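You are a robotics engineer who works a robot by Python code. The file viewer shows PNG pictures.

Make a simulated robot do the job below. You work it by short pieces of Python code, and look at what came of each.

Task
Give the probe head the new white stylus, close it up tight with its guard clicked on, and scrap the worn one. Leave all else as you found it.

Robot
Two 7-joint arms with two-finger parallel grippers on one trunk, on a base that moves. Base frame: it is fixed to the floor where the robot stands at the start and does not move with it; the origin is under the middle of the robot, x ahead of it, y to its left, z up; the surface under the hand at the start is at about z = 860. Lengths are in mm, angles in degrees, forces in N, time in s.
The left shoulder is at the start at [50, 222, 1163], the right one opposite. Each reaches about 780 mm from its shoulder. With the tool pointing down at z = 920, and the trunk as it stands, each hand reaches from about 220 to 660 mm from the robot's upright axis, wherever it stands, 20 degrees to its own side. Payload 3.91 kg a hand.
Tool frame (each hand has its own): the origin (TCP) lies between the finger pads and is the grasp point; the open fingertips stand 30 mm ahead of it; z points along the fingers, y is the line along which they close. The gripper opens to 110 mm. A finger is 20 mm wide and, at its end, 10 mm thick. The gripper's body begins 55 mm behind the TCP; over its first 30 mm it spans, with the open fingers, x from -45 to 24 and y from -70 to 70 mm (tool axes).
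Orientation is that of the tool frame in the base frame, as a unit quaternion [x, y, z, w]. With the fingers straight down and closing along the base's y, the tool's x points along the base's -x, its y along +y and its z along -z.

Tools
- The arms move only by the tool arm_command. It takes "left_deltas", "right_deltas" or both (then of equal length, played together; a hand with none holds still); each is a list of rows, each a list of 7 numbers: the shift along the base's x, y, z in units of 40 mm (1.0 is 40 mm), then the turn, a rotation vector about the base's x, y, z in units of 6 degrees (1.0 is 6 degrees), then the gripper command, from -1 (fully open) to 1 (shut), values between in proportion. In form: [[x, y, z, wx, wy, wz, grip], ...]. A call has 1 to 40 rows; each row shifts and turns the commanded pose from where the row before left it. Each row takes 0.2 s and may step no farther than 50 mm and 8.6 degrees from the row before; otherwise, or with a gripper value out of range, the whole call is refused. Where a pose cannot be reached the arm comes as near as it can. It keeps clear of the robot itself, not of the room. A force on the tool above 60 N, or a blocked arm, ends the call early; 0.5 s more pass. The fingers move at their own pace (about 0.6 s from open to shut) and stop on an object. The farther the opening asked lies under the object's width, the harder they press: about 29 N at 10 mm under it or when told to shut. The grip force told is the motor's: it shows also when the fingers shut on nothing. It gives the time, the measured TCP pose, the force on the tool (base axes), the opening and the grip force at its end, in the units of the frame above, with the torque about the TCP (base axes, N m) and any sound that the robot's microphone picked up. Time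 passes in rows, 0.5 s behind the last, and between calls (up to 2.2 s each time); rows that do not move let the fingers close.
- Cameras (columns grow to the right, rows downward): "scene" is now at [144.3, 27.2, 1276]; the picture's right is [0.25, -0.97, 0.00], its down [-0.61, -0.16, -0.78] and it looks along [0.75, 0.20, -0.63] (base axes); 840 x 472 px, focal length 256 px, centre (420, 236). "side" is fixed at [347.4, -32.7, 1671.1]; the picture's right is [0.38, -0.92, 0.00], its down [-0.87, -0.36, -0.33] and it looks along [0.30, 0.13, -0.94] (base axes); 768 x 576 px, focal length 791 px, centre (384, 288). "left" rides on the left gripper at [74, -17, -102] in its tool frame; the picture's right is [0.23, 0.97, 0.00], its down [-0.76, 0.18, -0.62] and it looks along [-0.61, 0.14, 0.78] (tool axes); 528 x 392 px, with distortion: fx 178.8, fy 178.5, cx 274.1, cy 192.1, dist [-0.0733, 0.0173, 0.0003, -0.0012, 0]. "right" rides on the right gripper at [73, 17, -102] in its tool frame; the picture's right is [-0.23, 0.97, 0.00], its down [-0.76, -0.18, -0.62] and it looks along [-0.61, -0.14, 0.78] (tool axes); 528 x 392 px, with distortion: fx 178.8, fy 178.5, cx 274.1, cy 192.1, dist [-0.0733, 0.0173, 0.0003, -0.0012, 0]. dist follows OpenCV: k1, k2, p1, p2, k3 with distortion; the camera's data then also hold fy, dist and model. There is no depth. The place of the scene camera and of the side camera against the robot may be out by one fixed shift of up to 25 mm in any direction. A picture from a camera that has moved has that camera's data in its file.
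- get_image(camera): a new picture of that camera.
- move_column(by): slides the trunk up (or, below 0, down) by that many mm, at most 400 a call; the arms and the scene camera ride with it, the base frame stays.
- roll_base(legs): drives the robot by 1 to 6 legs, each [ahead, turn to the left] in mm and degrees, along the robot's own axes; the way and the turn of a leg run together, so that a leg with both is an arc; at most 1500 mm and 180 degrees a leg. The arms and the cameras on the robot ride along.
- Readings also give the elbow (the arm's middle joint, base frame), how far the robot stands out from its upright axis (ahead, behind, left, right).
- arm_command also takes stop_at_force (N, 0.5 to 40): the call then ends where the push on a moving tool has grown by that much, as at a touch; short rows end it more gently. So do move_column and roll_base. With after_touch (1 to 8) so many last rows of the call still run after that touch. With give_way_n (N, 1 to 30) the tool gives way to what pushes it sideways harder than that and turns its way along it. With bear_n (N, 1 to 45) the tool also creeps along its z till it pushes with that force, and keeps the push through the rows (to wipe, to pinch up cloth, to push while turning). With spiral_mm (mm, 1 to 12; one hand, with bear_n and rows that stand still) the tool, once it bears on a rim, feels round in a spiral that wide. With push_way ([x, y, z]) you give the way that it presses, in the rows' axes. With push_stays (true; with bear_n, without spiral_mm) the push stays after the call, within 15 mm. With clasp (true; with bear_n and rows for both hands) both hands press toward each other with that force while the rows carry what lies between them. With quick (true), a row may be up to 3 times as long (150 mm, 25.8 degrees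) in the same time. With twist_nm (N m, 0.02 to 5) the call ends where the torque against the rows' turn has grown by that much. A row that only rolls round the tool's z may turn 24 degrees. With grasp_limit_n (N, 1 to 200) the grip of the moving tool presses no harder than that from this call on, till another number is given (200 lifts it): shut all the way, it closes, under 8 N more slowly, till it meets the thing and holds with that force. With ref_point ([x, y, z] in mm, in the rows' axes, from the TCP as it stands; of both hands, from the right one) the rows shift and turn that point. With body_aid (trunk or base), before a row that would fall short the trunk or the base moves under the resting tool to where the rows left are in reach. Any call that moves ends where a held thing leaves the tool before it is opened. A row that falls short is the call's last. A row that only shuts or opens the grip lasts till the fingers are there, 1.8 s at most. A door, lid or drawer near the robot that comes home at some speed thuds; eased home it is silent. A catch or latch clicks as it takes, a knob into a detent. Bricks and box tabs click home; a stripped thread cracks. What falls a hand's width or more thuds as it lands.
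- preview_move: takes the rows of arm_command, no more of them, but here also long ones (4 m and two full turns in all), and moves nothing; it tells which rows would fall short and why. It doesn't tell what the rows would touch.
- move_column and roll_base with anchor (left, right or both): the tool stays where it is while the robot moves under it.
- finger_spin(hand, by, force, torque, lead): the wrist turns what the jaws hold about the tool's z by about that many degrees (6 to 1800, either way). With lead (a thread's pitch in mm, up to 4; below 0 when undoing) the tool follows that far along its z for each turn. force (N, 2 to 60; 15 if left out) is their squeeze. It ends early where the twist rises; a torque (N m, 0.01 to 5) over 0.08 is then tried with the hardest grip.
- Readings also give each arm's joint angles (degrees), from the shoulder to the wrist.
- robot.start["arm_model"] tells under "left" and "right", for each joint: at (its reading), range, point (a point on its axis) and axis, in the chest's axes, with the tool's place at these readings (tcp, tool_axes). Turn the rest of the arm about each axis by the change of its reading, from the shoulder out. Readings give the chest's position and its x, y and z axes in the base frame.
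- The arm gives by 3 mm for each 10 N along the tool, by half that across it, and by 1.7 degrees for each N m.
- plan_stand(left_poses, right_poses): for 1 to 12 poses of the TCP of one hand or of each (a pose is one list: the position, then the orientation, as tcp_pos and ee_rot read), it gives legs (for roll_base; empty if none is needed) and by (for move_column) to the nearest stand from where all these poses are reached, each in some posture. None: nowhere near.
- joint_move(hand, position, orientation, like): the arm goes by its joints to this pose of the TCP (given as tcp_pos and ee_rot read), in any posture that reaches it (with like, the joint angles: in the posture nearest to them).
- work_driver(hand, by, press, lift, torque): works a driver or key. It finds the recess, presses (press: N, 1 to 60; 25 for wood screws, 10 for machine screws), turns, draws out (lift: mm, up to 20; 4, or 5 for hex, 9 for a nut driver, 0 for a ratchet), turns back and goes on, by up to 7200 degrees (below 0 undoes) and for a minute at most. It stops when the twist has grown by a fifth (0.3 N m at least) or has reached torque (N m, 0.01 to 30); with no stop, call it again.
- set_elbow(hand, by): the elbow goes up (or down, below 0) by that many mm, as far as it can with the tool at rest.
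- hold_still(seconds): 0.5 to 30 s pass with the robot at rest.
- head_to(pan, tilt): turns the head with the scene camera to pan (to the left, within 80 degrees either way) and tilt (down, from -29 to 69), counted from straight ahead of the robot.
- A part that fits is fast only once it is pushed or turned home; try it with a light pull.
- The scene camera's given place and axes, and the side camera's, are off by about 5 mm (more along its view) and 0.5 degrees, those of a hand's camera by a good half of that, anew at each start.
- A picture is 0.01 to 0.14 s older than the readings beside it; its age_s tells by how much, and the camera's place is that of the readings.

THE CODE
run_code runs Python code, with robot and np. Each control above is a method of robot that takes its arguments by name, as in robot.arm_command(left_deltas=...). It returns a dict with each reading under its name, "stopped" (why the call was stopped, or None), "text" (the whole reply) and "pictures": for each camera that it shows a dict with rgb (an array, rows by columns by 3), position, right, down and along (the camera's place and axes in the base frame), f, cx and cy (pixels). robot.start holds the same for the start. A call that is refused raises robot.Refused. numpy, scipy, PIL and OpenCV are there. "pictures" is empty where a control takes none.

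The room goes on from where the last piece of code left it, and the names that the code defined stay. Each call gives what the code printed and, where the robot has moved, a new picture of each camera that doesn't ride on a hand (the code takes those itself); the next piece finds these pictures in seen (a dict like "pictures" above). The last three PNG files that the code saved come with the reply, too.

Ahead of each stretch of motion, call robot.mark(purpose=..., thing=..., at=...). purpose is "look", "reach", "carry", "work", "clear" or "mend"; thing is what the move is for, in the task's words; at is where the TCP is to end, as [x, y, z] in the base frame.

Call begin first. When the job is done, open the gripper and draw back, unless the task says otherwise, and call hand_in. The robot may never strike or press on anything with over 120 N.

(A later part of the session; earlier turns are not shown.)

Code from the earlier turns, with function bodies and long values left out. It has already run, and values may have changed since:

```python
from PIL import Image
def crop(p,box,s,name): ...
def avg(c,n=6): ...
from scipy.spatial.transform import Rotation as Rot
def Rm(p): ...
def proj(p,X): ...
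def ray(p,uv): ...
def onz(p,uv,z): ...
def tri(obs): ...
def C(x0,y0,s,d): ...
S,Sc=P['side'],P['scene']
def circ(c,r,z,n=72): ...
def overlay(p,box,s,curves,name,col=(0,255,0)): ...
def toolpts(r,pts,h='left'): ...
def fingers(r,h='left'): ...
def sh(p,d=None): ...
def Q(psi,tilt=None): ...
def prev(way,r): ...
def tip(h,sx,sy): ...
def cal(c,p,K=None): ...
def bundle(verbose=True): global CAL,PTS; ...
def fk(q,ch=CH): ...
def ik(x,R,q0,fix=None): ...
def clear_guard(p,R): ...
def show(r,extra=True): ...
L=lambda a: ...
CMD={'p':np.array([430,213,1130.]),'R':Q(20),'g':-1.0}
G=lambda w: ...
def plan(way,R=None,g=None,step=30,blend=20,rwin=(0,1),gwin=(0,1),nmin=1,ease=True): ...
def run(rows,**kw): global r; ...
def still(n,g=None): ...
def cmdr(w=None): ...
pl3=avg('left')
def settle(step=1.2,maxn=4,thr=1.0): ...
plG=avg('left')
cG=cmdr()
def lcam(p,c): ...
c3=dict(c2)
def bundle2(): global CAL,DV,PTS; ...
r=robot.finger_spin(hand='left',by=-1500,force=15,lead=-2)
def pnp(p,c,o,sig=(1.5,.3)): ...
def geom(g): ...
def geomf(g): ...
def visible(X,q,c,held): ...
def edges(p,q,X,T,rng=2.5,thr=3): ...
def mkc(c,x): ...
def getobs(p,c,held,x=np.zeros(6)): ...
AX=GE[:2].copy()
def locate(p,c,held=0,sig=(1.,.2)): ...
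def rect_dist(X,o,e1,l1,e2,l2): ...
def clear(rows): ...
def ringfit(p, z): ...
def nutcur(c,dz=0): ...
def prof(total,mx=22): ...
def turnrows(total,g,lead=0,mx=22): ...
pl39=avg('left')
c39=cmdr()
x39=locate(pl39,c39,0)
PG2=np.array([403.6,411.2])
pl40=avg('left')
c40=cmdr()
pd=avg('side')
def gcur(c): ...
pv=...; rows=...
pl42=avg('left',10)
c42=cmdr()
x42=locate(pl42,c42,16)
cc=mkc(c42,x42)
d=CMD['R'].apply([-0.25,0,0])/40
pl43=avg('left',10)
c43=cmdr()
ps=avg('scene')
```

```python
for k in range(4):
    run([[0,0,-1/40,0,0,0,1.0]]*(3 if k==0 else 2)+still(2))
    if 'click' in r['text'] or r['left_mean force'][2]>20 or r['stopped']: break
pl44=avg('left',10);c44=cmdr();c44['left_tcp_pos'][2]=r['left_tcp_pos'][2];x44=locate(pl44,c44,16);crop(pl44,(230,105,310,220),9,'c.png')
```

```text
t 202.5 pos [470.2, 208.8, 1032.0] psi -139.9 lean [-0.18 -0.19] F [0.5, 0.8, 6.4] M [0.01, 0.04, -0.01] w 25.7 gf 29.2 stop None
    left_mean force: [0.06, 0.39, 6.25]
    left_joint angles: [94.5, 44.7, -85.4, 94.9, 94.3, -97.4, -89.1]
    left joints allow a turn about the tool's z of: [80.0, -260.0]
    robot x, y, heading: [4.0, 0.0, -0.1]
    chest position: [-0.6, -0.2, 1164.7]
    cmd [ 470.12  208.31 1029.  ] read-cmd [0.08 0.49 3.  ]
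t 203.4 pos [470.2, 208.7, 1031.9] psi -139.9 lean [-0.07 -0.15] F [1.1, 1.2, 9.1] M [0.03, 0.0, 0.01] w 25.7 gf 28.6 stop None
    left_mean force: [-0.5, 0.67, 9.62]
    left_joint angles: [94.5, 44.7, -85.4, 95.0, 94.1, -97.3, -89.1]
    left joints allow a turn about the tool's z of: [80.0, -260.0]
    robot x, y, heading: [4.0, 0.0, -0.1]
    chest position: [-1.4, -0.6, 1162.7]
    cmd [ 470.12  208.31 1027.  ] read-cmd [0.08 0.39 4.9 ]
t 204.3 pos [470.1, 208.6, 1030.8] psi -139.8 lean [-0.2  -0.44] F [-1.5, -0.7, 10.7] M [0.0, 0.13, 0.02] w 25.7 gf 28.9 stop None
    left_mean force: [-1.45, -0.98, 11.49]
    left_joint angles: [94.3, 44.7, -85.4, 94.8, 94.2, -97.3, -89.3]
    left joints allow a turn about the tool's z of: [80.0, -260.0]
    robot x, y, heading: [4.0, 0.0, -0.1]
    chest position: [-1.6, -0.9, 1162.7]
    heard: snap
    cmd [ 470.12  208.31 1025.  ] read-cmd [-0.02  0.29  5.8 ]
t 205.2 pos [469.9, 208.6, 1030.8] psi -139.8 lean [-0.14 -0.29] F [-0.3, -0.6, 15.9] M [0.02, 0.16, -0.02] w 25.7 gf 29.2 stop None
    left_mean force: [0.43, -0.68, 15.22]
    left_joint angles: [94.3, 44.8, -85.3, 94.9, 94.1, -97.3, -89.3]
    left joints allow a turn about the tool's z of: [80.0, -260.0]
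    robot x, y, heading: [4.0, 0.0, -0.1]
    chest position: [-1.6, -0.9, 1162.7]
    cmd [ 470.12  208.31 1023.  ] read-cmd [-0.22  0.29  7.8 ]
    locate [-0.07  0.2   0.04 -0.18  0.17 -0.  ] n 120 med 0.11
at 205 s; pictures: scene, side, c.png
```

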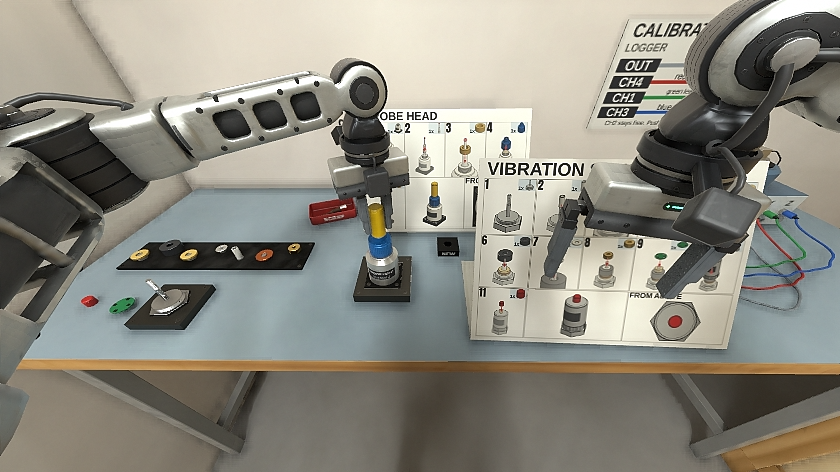

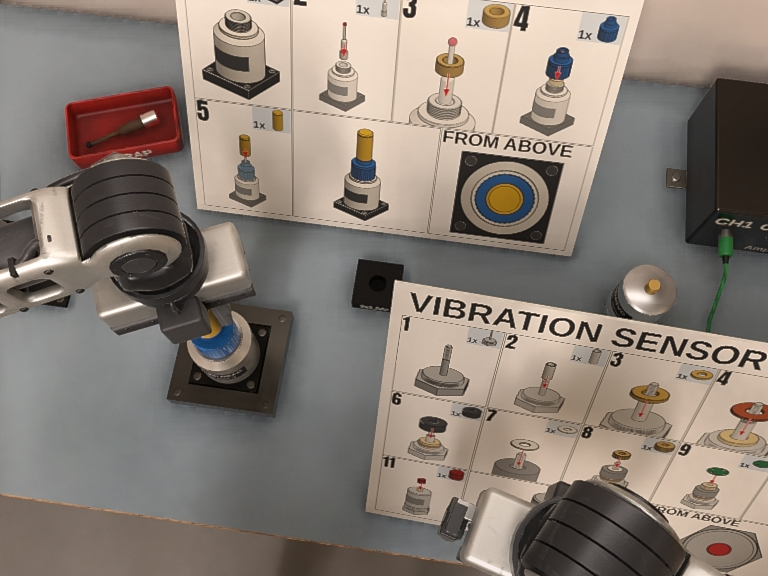

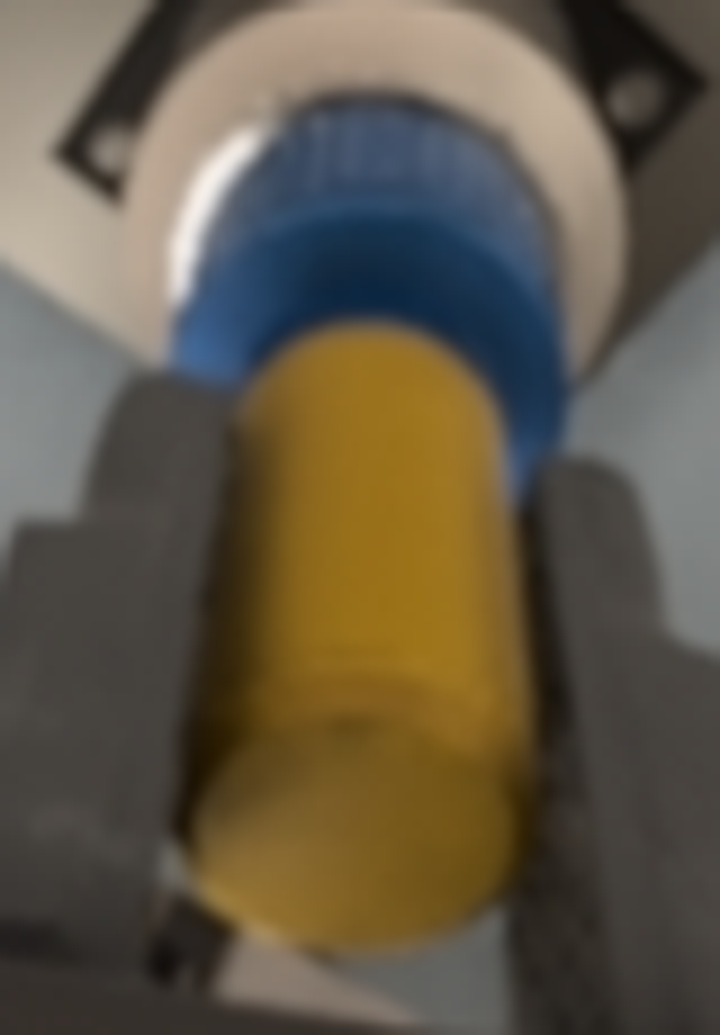

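```python
robot.mark(purpose='work',thing='guard',at=L([*AX,1031]))
run([[0,0,d_/40,0,0,0,1.0] for d_ in (2.5,2.5,2,1.2,0.7,0.5)]+still(4))
```

```text
t 207.3 pos [470.1, 208.5, 1030.8] psi -139.8 lean [-0.24 -0.33] F [-0.6, -1.0, -3.5] M [-0.05, 0.01, -0.01] w 25.7 gf 29.2 stop None
    left_mean force: [-0.3, -0.23, -2.8]
    left_joint angles: [94.3, 44.7, -85.2, 95.0, 94.2, -97.5, -89.1]
    left joints allow a turn about the tool's z of: [80.0, -260.0]
    robot x, y, heading: [4.0, 0.0, -0.1]
    chest position: [-0.0, 1.0, 1163.8]
    cmd [ 470.12  208.31 1032.4 ] read-cmd [-0.02  0.19 -1.6 ]
at 207 s; pictures: scene, side
```

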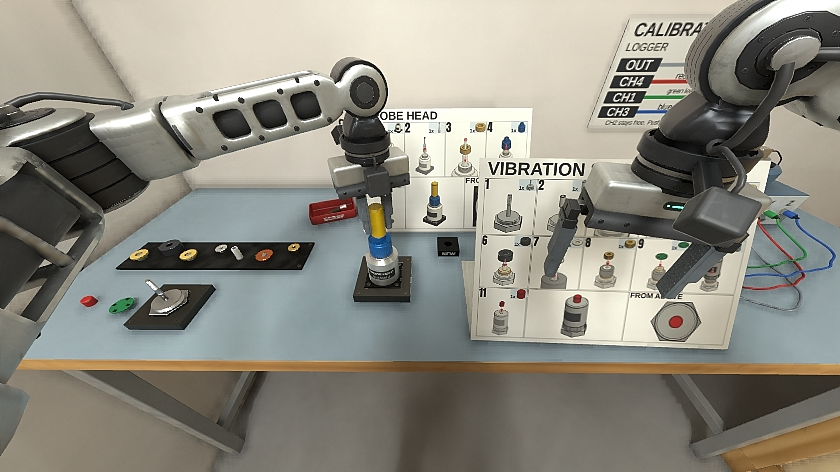

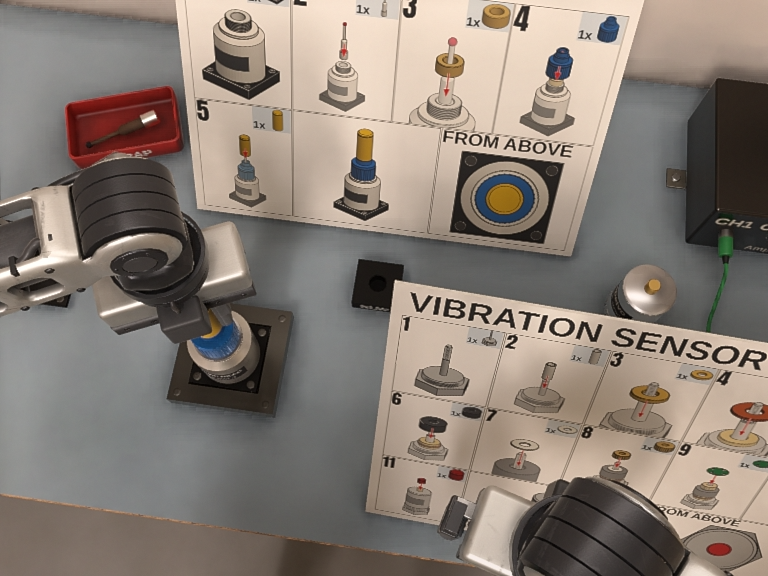

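```python
END=[390,270,1135]
robot.mark(purpose='clear',thing='guard',at=END)
run([[0,0,-1.5/40,0,0,0,1.0],[0,0,0,0,0,0,G(60)]])
rows=plan([[*CMD['p'][:2],1125],END],g=-1.0,gwin=(0,.4),step=28,blend=[30])
pv=robot.preview_move(left_deltas=rows)['text'];print(pv,clear(rows).min(0))
if 'short' not in pv: run(rows)
ps=avg('scene');pd=avg('side')
a=Image.fromarray(pd['rgb']).crop((160,280,300,425)).resize((700,725),Image.BICUBIC);b=Image.fromarray(S['rgb']).crop((160,280,300,425)).resize((700,725),Image.BICUBIC);Image.fromarray(np.hstack([a,b])).save('a.png')
Image.fromarray(np.clip(np.abs(pd['rgb'].astype(int)-S['rgb'])*3,0,255).astype(np.uint8)).save('b.png')
```

```text
t 208.0 pos [469.2, 210.0, 1031.4] psi -139.8 lean [-0.24 -0.33] F [0.4, 0.5, -0.1] M [0.01, -0.03, -0.01] w 59.4 gf 0.0 stop None
    left_joint angles: [94.3, 44.9, -85.1, 95.0, 94.2, -97.5, -89.2]
    left joints allow a turn about the tool's z of: [80.0, -260.0]
    robot x, y, heading: [4.0, 0.0, -0.1]
    chest position: [-0.2, 0.9, 1163.9]
    cmd [ 470.12  208.31 1030.9 ] read-cmd [-0.92  1.69  0.5 ]
every row is in reach [  93.  194. 1011.]
t 210.2 pos [388.4, 271.0, 1133.9] psi -139.8 lean [-0.25  0.03] F [-0.2, 0.4, 0.4] M [0.02, 0.0, 0.0] w 110.0 gf 0.1 stop None
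    left_joint angles: [109.3, 59.7, -82.5, 107.4, 107.6, -109.9, -88.3]
    left joints allow a turn about the tool's z of: [80.0, -260.0]
    robot x, y, heading: [4.0, 0.0, -0.1]
    chest position: [-0.3, 1.0, 1163.4]
    cmd [ 390.  270. 1135.] read-cmd [-1.6  1.  -1.1]
at 210 s; pictures: scene, side, a.png, b.png
```

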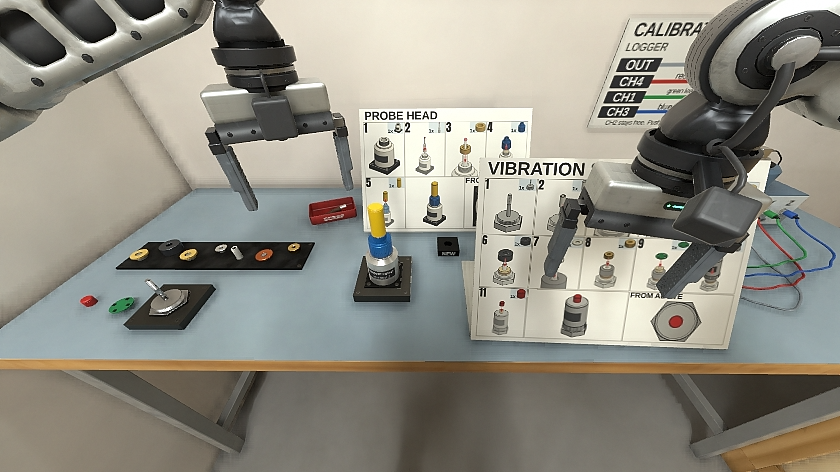

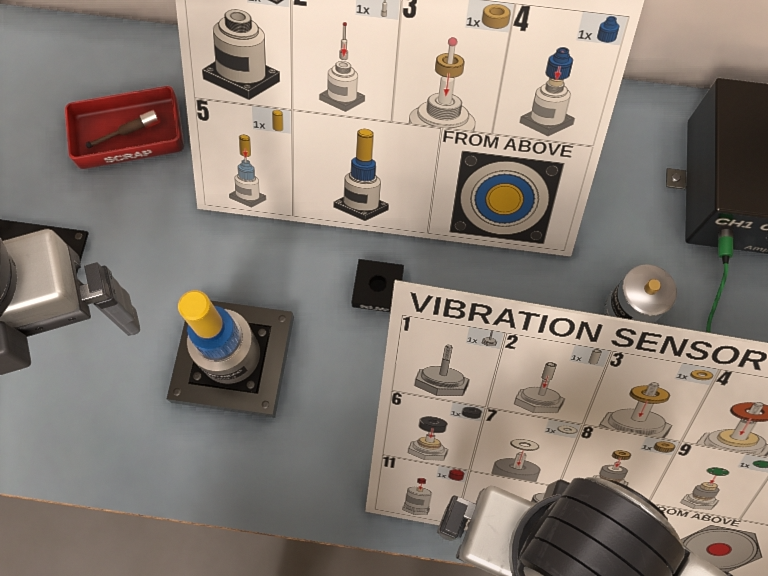

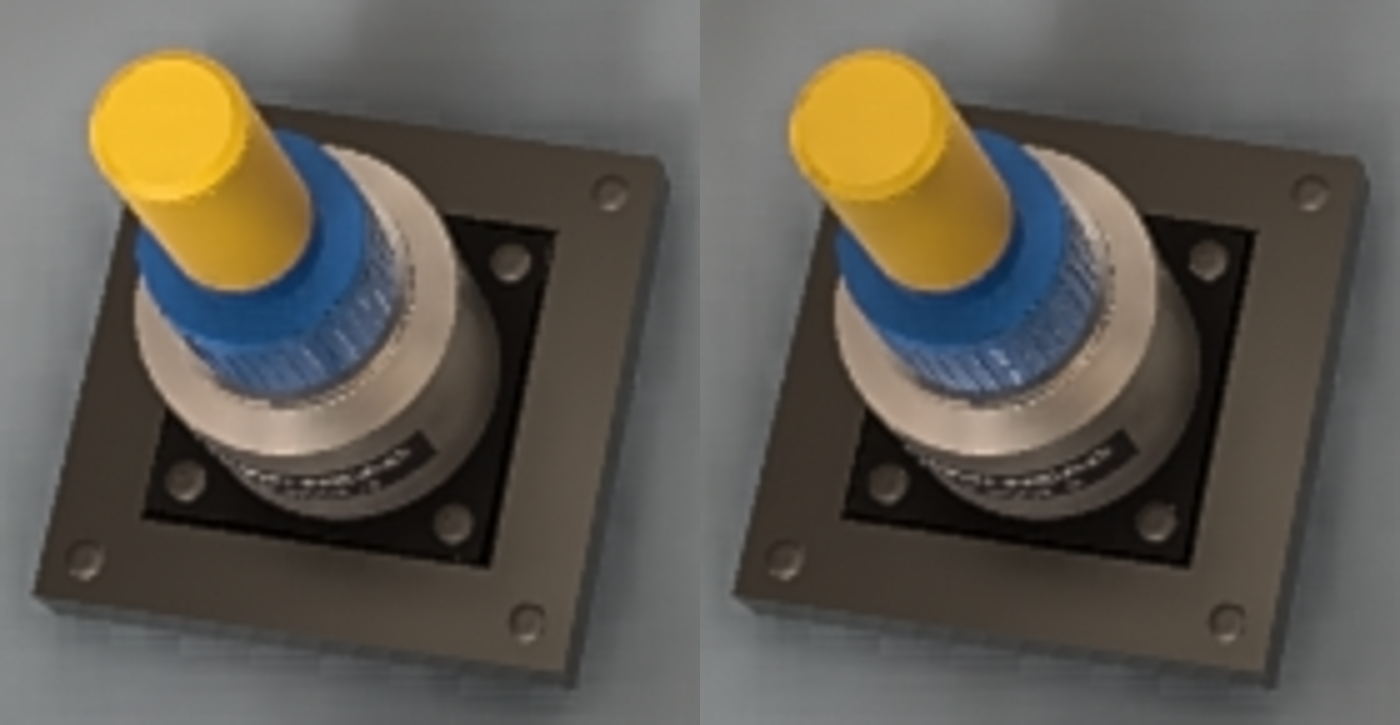

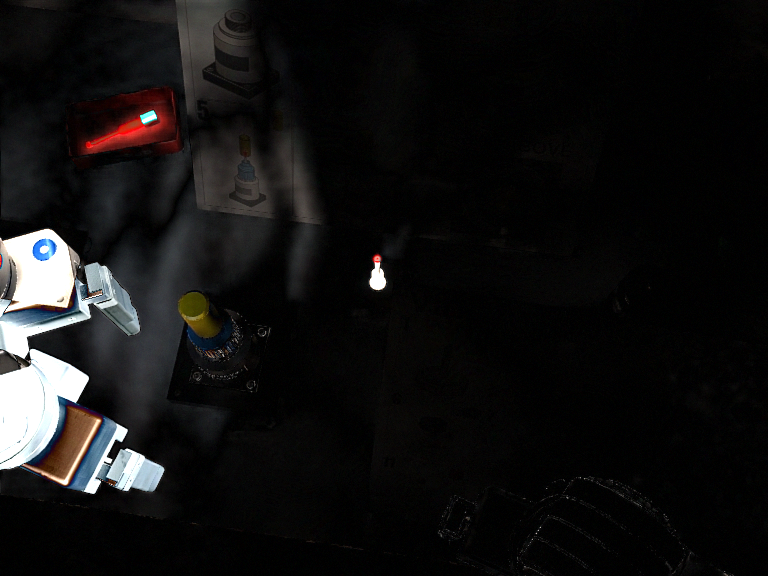

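Request:
hand_in()

```text
Handed in.
```

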